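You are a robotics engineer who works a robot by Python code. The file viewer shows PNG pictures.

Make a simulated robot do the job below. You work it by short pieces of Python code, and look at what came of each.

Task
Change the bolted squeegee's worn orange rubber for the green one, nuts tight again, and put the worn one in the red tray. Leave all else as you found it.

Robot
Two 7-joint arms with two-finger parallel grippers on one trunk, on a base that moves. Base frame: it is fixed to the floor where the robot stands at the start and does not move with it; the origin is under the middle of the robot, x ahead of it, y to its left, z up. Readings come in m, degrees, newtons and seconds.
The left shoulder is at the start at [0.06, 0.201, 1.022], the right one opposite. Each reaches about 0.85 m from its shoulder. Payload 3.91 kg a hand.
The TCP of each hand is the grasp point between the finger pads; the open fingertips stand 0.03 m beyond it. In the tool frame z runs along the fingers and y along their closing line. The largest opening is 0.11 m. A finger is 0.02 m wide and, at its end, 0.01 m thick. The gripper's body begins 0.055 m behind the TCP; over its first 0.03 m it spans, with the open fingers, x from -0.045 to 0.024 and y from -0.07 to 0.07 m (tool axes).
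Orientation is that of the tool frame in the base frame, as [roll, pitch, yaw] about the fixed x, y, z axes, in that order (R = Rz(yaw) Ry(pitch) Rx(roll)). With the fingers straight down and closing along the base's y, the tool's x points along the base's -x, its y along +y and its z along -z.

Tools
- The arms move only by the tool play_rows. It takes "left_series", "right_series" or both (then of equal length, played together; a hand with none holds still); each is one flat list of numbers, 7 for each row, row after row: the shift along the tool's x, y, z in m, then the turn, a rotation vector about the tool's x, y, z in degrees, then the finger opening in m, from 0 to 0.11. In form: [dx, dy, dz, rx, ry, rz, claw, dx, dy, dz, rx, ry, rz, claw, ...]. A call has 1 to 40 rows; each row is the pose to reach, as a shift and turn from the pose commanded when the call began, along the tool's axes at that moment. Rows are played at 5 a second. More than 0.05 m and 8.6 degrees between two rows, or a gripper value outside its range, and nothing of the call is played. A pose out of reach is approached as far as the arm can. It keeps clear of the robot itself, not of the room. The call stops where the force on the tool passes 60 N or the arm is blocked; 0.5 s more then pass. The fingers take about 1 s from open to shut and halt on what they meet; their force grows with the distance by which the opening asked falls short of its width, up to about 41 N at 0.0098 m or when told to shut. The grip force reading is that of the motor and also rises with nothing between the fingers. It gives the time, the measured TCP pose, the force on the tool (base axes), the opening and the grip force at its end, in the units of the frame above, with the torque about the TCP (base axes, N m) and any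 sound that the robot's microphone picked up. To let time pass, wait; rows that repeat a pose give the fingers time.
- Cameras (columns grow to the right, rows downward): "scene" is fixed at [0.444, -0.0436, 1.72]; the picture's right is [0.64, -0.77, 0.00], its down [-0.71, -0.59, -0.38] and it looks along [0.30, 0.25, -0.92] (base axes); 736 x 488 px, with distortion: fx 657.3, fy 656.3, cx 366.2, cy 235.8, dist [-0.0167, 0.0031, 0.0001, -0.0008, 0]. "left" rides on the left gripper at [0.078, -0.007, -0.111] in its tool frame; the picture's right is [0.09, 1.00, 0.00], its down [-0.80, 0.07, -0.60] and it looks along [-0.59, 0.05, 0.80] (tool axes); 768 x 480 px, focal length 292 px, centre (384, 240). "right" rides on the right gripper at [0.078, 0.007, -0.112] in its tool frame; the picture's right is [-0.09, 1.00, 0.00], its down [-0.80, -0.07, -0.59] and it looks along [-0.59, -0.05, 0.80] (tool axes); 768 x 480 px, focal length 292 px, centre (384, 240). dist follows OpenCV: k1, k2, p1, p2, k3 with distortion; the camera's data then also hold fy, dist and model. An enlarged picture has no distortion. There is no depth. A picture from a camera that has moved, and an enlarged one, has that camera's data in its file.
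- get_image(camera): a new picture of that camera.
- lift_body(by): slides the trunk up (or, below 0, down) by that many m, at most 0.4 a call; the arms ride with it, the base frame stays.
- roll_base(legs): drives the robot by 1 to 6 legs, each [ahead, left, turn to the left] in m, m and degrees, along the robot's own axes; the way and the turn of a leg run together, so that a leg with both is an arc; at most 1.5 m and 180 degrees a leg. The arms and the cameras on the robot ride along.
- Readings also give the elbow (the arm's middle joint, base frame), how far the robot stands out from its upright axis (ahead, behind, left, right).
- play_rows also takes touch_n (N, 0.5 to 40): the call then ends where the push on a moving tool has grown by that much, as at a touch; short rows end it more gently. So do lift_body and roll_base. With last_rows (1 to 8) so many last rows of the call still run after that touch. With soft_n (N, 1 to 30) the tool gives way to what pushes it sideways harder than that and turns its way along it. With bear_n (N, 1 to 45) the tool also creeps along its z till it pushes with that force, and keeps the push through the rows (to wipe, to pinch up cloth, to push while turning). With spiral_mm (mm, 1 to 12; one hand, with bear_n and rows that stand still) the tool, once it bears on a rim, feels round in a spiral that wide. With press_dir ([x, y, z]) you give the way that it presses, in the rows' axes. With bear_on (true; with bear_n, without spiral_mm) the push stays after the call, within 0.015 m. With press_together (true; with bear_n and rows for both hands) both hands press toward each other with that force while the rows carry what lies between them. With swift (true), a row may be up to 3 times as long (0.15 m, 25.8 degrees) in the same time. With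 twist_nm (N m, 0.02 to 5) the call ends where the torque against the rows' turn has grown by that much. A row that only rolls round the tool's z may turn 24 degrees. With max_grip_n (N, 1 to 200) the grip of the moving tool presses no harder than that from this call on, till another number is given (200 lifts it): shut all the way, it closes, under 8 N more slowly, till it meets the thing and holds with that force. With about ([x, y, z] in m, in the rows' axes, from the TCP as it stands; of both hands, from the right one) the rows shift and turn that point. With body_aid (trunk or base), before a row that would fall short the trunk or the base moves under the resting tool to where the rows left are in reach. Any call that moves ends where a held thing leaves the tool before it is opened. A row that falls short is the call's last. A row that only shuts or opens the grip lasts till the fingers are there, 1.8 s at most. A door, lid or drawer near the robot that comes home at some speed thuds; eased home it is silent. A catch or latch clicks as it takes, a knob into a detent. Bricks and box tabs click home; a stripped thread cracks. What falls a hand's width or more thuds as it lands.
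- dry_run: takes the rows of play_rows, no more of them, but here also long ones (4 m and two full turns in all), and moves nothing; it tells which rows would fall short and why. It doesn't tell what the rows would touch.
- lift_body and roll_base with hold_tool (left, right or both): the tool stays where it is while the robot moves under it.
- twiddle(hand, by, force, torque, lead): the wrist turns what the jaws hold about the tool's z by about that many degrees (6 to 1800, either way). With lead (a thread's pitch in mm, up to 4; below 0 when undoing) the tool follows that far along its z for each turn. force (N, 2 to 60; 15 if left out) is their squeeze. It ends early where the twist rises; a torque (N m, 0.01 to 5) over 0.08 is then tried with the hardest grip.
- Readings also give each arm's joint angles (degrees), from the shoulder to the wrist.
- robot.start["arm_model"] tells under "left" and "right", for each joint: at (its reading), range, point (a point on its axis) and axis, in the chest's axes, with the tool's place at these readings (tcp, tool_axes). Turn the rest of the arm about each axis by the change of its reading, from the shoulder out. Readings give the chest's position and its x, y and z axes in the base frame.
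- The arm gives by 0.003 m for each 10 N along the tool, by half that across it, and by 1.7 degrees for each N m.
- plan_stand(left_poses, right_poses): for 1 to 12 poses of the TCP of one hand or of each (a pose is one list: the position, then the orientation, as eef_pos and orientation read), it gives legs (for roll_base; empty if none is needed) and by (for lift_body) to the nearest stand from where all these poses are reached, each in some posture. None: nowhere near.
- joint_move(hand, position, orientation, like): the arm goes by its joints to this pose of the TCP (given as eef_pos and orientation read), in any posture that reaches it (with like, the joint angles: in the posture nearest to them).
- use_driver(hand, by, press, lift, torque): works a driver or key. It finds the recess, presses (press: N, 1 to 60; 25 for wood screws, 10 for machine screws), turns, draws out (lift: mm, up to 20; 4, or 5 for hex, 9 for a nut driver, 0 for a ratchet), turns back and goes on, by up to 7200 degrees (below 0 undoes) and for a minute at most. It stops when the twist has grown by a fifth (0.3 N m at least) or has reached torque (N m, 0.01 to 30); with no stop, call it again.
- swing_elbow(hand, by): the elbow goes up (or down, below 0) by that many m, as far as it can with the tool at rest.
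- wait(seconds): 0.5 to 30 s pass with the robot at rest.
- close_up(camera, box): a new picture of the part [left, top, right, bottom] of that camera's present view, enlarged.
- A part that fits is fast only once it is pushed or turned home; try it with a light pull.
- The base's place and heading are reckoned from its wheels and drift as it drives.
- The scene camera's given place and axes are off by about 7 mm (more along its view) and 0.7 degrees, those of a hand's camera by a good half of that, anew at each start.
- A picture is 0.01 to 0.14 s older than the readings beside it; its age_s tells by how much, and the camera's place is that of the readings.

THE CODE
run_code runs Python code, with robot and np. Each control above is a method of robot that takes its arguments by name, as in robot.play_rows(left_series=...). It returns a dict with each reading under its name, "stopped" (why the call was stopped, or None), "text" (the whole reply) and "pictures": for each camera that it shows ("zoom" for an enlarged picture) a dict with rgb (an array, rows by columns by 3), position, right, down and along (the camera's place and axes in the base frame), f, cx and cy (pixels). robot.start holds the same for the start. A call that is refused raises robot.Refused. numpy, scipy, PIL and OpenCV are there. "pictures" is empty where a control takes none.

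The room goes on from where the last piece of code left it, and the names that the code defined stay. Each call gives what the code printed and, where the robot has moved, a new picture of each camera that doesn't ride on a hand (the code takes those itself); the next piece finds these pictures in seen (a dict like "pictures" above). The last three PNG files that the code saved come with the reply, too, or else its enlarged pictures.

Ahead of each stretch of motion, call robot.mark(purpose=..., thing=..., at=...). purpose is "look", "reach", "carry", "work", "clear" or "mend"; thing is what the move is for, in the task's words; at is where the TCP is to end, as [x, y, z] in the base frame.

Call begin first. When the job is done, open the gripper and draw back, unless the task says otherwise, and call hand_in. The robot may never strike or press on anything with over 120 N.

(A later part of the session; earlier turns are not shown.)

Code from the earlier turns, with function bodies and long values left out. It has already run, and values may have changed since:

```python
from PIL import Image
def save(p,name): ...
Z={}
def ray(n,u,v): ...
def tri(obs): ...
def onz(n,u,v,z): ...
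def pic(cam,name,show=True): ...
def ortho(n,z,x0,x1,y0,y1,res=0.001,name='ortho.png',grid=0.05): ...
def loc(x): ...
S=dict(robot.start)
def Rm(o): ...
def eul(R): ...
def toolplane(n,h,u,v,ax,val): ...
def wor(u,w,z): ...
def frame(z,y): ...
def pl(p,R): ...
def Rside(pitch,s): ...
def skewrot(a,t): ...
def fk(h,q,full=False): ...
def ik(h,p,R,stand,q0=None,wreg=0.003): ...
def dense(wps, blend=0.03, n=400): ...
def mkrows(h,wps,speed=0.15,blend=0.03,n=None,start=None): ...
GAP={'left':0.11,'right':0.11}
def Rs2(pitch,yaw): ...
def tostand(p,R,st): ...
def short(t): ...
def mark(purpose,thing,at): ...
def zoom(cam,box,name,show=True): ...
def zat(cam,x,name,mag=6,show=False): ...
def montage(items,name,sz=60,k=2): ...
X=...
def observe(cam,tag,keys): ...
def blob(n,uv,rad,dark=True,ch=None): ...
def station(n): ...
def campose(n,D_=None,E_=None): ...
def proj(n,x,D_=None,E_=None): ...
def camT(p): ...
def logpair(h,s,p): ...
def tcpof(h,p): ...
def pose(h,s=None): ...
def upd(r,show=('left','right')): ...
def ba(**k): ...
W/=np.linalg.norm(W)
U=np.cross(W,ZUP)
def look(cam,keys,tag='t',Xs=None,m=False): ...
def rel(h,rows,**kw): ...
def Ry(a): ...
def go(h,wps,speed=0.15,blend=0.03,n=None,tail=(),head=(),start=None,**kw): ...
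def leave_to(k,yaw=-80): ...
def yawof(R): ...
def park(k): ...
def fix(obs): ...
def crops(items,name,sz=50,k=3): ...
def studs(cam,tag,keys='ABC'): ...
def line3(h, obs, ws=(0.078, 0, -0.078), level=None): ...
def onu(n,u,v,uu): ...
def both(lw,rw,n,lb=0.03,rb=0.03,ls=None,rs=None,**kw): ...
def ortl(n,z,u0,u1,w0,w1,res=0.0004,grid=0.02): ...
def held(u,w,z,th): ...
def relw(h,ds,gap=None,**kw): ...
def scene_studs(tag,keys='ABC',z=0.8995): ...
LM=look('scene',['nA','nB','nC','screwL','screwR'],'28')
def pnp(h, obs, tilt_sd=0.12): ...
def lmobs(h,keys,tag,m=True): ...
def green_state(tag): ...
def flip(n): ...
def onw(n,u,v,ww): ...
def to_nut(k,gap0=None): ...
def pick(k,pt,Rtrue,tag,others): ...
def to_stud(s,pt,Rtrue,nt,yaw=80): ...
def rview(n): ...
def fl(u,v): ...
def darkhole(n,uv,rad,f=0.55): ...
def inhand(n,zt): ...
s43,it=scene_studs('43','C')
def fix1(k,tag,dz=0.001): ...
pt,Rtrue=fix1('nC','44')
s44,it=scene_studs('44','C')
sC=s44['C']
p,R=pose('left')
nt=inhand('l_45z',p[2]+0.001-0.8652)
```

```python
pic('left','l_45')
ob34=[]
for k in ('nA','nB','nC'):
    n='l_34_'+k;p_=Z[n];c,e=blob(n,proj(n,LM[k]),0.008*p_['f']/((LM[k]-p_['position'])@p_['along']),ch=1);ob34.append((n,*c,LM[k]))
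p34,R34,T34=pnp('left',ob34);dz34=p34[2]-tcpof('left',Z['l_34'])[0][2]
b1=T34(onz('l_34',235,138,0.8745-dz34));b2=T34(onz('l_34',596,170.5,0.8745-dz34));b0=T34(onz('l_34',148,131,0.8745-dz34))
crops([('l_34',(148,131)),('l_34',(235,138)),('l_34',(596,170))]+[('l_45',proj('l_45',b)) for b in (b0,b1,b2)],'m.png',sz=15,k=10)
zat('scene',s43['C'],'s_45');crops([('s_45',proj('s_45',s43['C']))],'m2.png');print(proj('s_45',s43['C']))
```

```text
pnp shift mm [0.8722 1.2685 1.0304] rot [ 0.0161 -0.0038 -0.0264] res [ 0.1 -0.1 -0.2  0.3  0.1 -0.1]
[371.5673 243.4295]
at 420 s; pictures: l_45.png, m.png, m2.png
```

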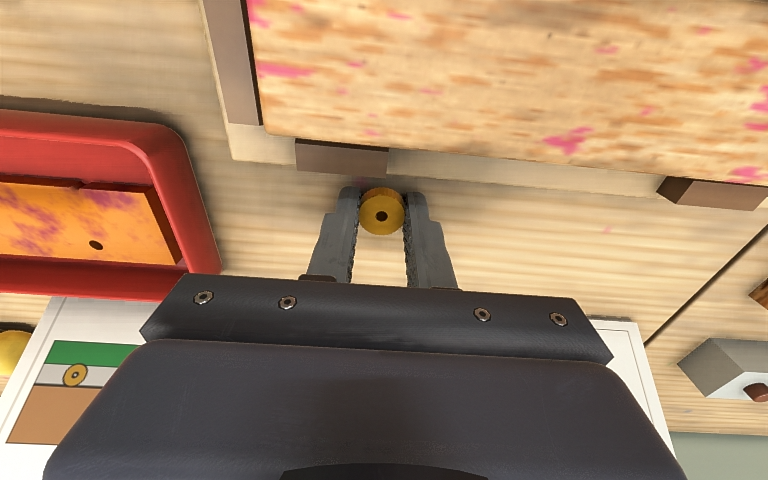

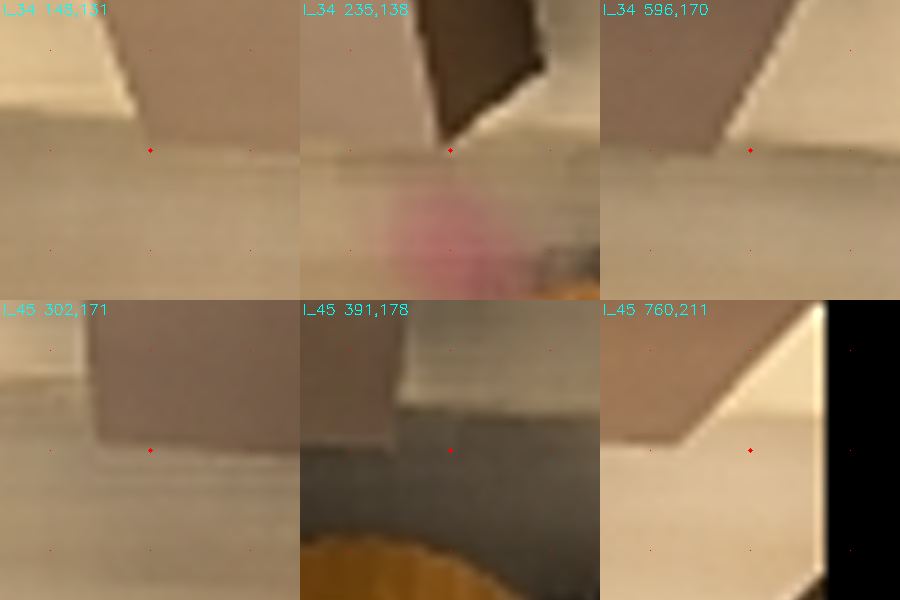

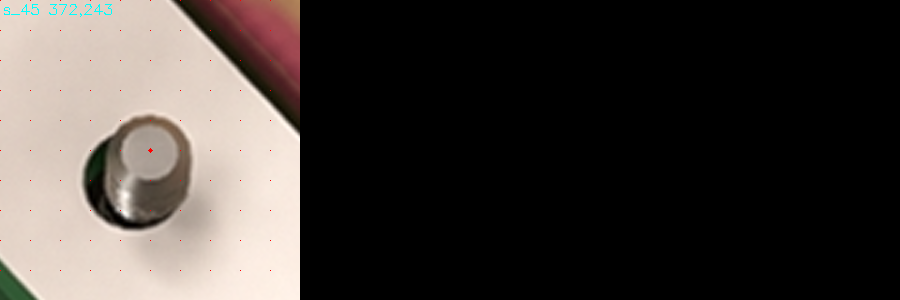

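```python
bs=[T34(onz('l_34',*uv,0.8745-dz34)) for uv in [(147.8,130.2),(234.2,138),(592.3,170.6)]]
pt,Rtrue,T=pnp('left',[('l_45',*uv,b) for uv,b in zip([(296.6,170),(385.2,178),(753,210.6)],bs)]);print(loc(pt))
nt=inhand('l_45z',pt[2]-0.8652);sC=s43['C']
assert abs(nt[0])<0.0016
to_stud(sC+0.0007*U,pt,Rtrue,nt,yaw=75)
pt,Rtrue=fix1('screwR','46');print(loc(pt),eul(Rtrue))
pic('left','l_46');rview('r_46z')
zoom('left',[318,165,446,245],'l_46z',False);nt=inhand('l_46z',nt[2])
print('nut-stud',(loc(pt+Rtrue@(nt+[0,0,0.0152]))-loc(sC))*1000)
zat('scene',pt-[0,0,0.02],'s_46',show=True)
```

```text
pnp shift mm [-0.0647  2.2872 -0.2168] rot [-0.005   0.0006 -0.0767] res [-0.1  0.1  0.3 -0.1 -0.   0. ]
[ 0.1128 -0.0692  0.8844]
hole px [381.5585 307.6775] (62.34823226928711, 73.45794677734375) in tool [-0.0012 -0.0003  0.0192]
left joints allow a turn about the tool's z of: [290.0, -130.0]
t 422.8 left loc [-0.0012 -0.0812  0.9377] ori [-179.92    0.15 -112.79] F [0.0, -0.3, -0.6] T [0.02, 0.01, 0.01] gap 0.024 grip 23.4 q [-35.8, 44.8, -24.4, 83.2, -2.8, 60.6, 85.9]
l_46_screwR loc [-0.0197 -0.1331  0.8615] off mm [-0.9789 -1.303 ] dia [6.7247 7.5549]
[-0.0002 -0.0799  0.9387] [-179.9162    0.1482 -112.7947]
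hole px [381.5657 307.5682] (62.36134719848633, 73.2766342163086) in tool [-0.0011 -0.0003  0.0192]
nut-stud [ 0.7465 -1.9121  4.8265]
at 423 s; pictures: scene, l_46.png, r_46z.png, s_46.png
```

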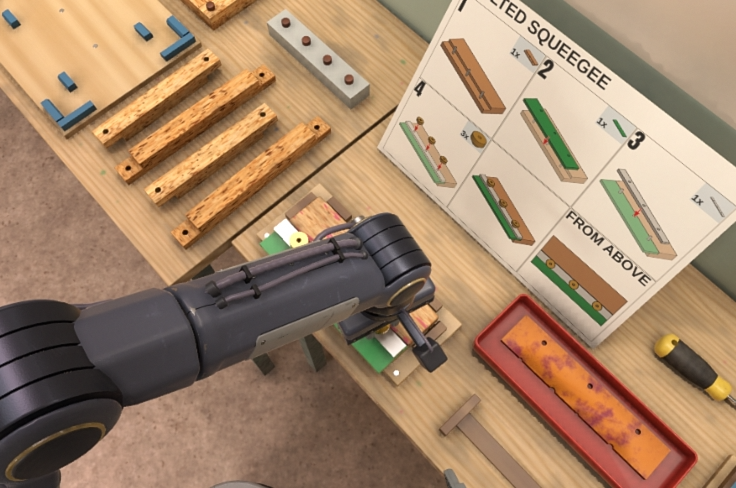

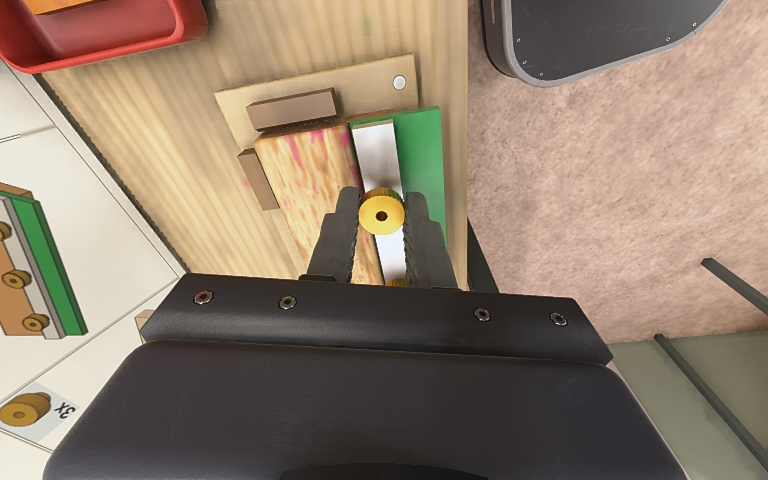

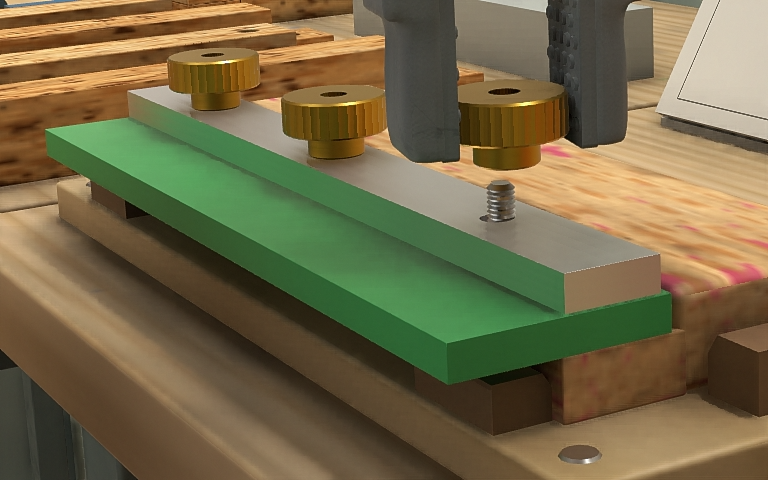

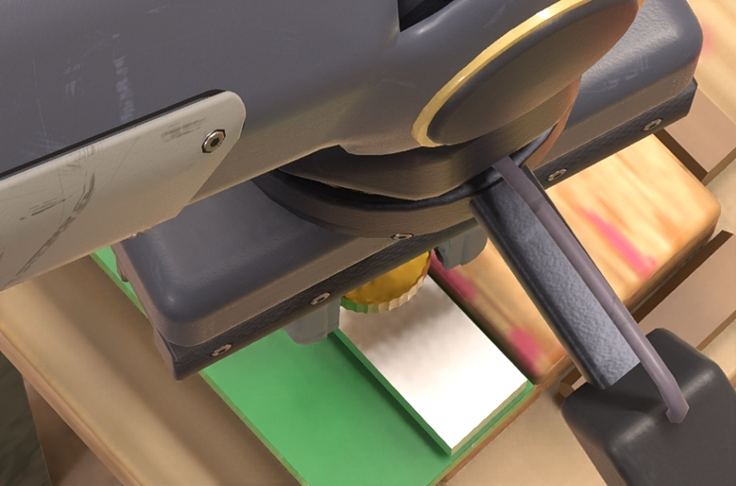

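```python
a=loc(onw('r_46z',*fl(500,182),-0.0769));b=loc(onw('r_46z',*fl(506.5,163),-0.0786));print(a,b,(b-a)*1000)
du=0.5*((b-a)[0]+0.00075)
assert abs((b-a)[0]-0.00075)<0.0008
cor=-du*U+0.0016*W
r=relw('left',[cor*k+[0,0,-d] for k,d in ((1,0.0015),(1,0.0035),(1,0.0055),(1,0.007),(1,0.0085),(1,0.010),(1,0.0118))],touch_n=4)
pt,Rtrue=fix1('screwR','47');print(loc(pt),eul(Rtrue))
rview('r_47z');zoom('left',[318,165,446,245],'l_47z');nt=inhand('l_47z',nt[2])
print('nut-stud',(loc(pt+Rtrue@(nt+[0,0,0.0152]))-loc(sC))*1000)
```

```text
[-0.0003 -0.0769  0.8984] [ 0.0005 -0.0786  0.9026] [ 0.7184 -1.7     4.2765]
STOPPED: stopped in row 7 (left hand): the force on the tool changed by as much as was asked; the commanded pose now lies on the row's line, as far along as the tool got
left joints allow a turn about the tool's z of: [290.0, -130.0] | stopped in row 7 (left hand): the force on the tool changed by as much as was asked; the commanded pose now lies on the row's line, as far along as the tool got
t 424.8 left loc [-0.0013 -0.0782  0.9299] ori [ 179.99    0.09 -112.79] F [-0.5, -1.3, -0.3] T [-0.02, 0.07, 0.01] gap 0.024 grip 23.0 q [-35.3, 45.3, -24.3, 83.8, -2.7, 59.5, 85.5]
l_47_screwR loc [-0.0197 -0.1319  0.8615] off mm [-0.905  -0.0437] dia [6.7019 7.5676]
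[-0.0004 -0.0781  0.9309] [ 179.9855    0.0857 -112.7897]
hole px [381.1115 308.0751] (61.9442253112793, 73.15413665771484) in tool [-0.0012 -0.0003  0.0192]
nut-stud [ 0.4935 -0.0524 -2.965 ]
at 425 s; pictures: scene, m.png, r_47z.png, l_47z.png
```

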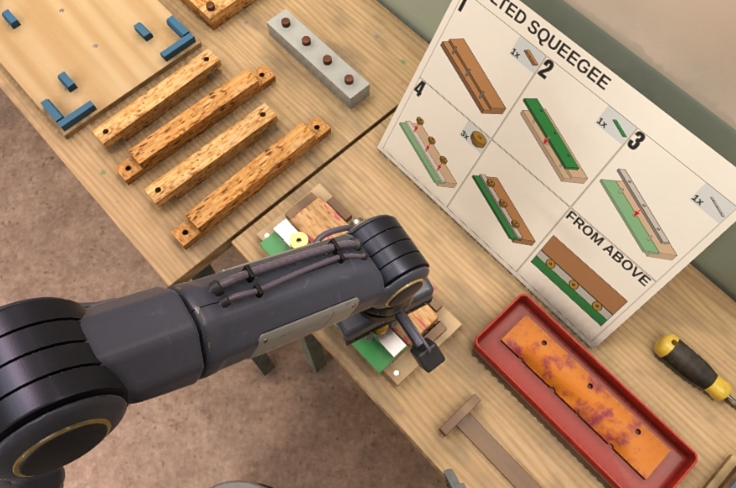

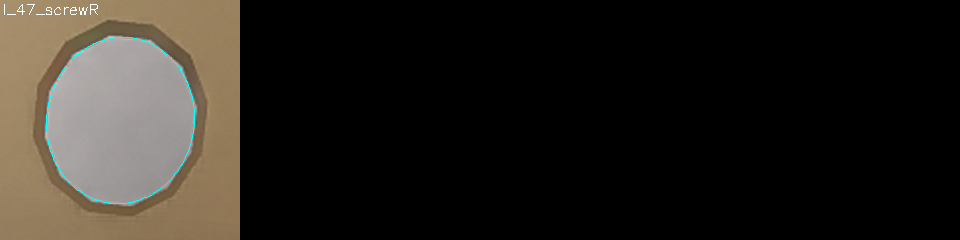

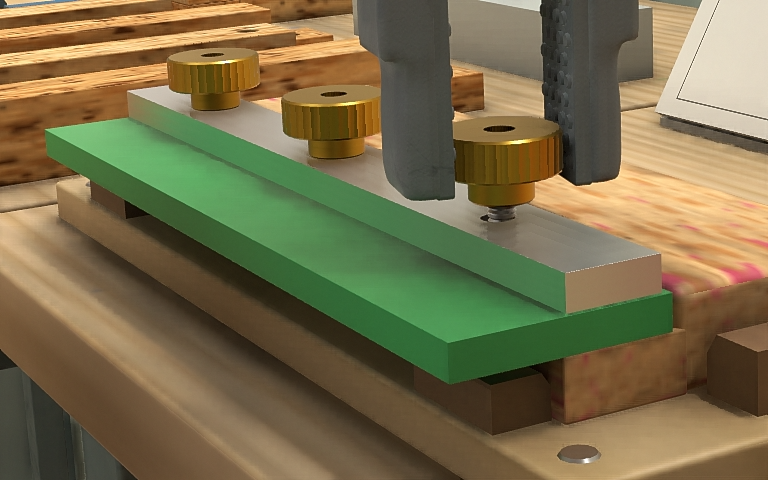

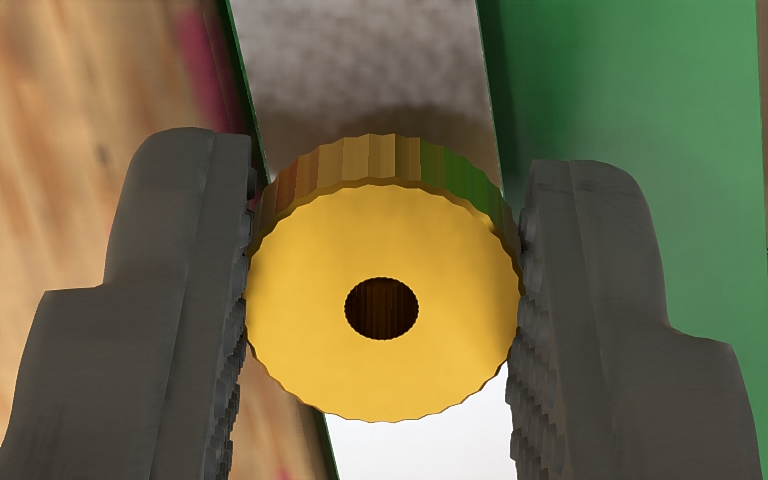

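```python
mark('work','right nut of the squeegee',pt-[0,0,0.004])
r=upd(robot.twiddle(hand='left',by=1800,force=20,lead=1.0,torque=0.25),('left',))
rview('r_48z');zoom('left',[318,165,446,245],'l_48z');pic('left','l_48')
```

```text
STOPPED: the twist at the wrist rose to the torque asked for
left_mean force: [-0.02, -0.02, -0.22] | right_mean force: [-0.11, 0.02, 0.05] | fingers rolled: 1478.0 | strokes: 10 | stopped: the twist at the wrist rose to the torque asked for
t 486.6 left loc [-0.0007 -0.0786  0.9256] ori [179.33  -0.55  81.34] F [-0.6, -0.3, 0.0] T [0.02, 0.02, 0.0] gap 0.038 grip 0.2 q [-13.2, 43.4, 10.2, 84.5, -29.8, 63.0, -61.5]
at 487 s; pictures: scene, r_48z.png, l_48z.png, l_48.png
```

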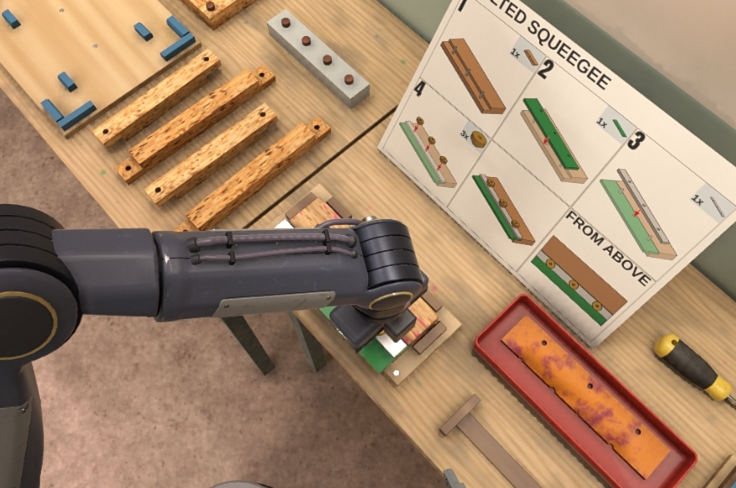

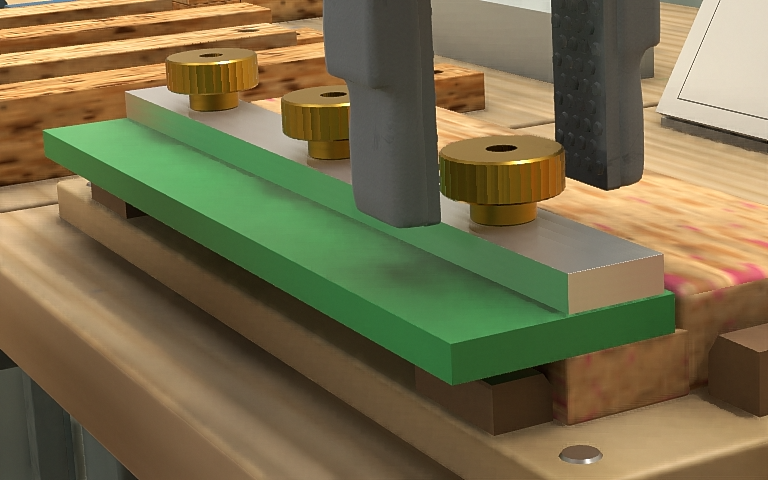

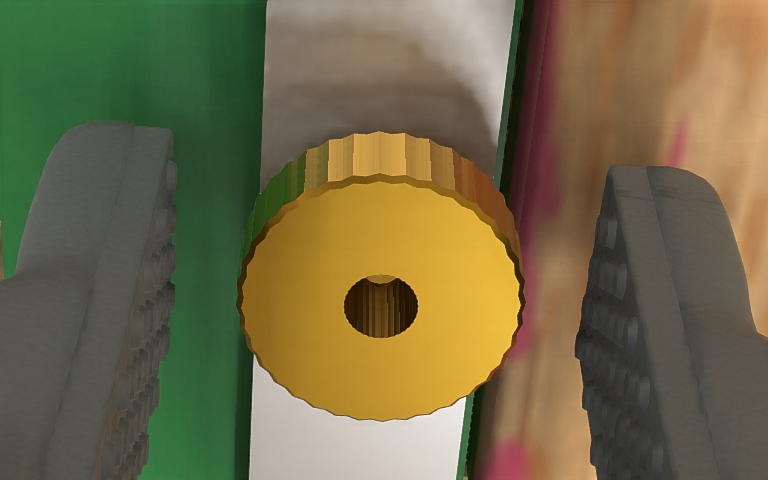

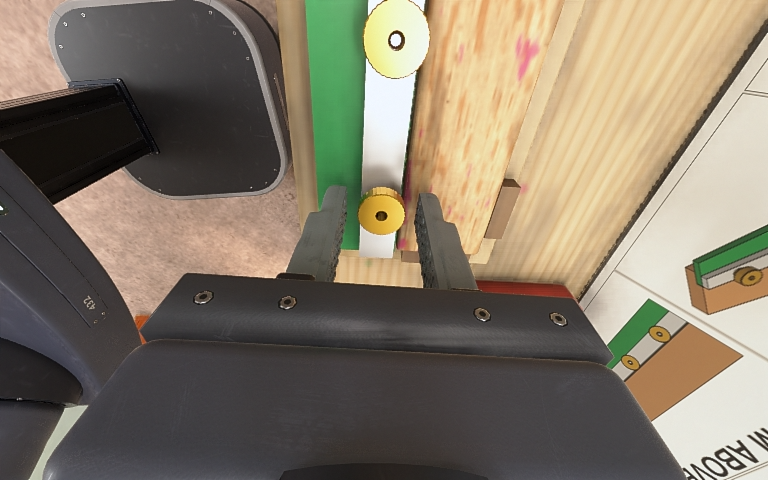

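```python
p,R=pose('left');t=wor(-0.13,0.15,1.06)
mark('clear','bolted squeegee',t)
GAP['left']=0.038
go('left',[(p+[0,0,0.06],R,0.05),(t,Ry(-45),0.09)],speed=0.18,blend=0.03,max_grip_n=200)
rview('r_49z');zoom('scene',[230,170,480,400],'s_49')
zoom('scene',[0,0,736,488],'full1',False)
a=np.asarray(Z['full0']['rgb']).astype(float);b=np.asarray(Z['full1']['rgb']).astype(float)
Image.fromarray(np.clip(np.abs(a-b)*3,0,255).astype('uint8')).save('diff.png')
for k in 'ABC': X[k][2]=0.9068
o=look('scene',['A','B','C'],'49');o2=look('left',['A','B','C'],'49')
```

```text
left joints allow a turn about the tool's z of: [120.0, -230.0]
t 490.2 left loc [-0.1272  0.1505  1.0603] ori [-179.82    0.15  126.9 ] F [0.3, 0.3, -0.4] T [0.0, -0.01, 0.01] gap 0.0903 grip 0.0 q [2.8, 9.1, -1.0, 92.9, -20.2, 77.4, -52.5]
s_49_A loc [-0.0001  0.0791  0.9068] off mm [-0.0769  1.1282] dia [5.9482 6.7749]
s_49_B loc [-0.0001  0.0008  0.9068] off mm [-0.1371  0.8379] dia [6.1787 6.7808]
s_49_C loc [-0.0002 -0.0774  0.9068] off mm [-0.1605  0.711 ] dia [6.477  6.7745]
l_49_A loc [-0.0002  0.0761  0.9068] off mm [-0.1727 -1.87  ] dia [4.9169 6.5244]
l_49_B loc [-0.0066 -0.0022  0.9068] off mm [-6.6095 -2.2309] dia [20.5848 20.6199]
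l_49_C loc [-0.0009 -0.0777  0.9068] off mm [-0.8774  0.3357] dia [128.2219 218.0706]
at 490 s; pictures: scene, r_49z.png, s_49.png, diff.png
```

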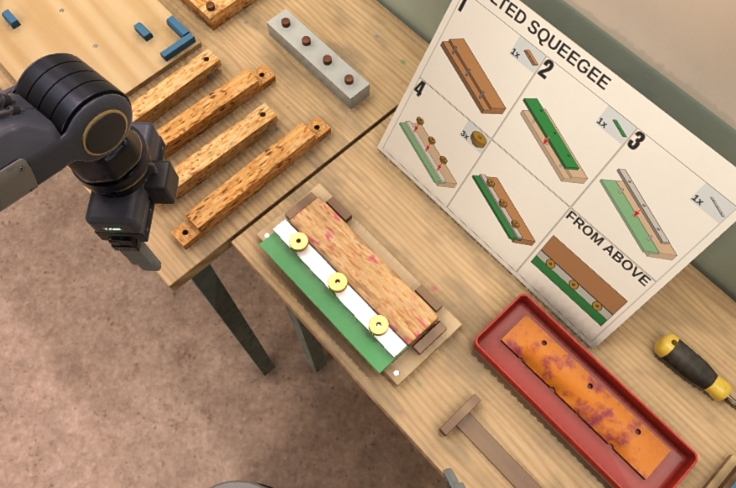

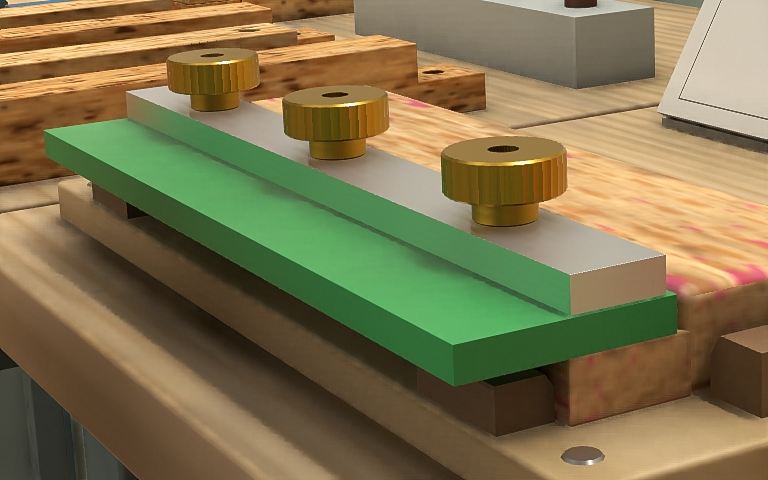

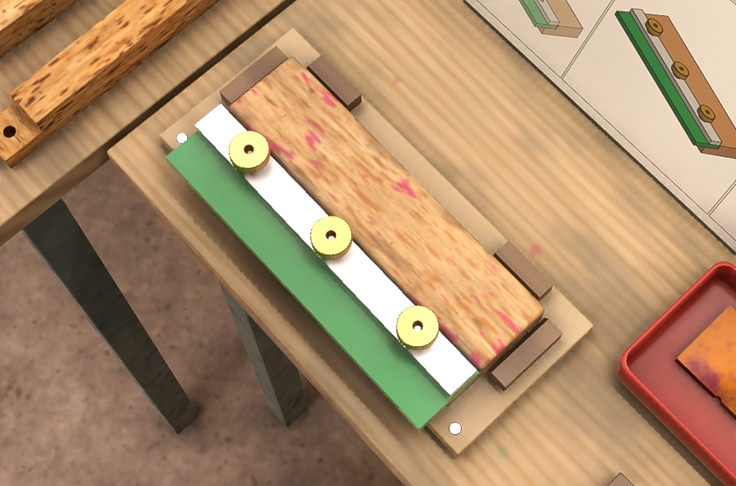

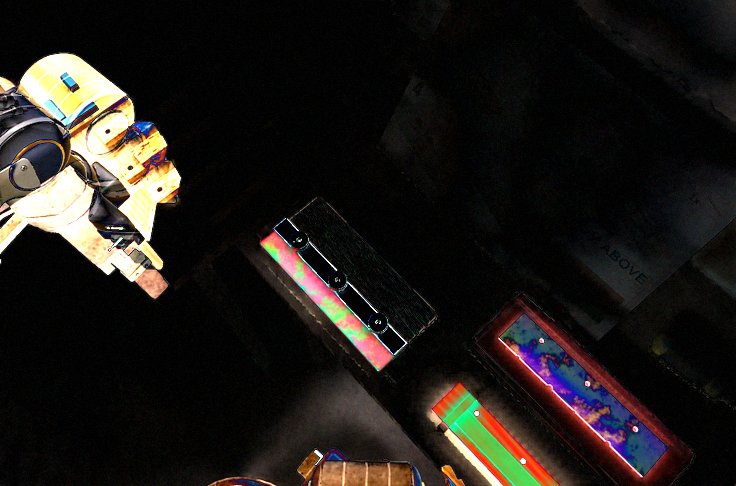

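Request:
hand_in()

```text
Handed in.
```

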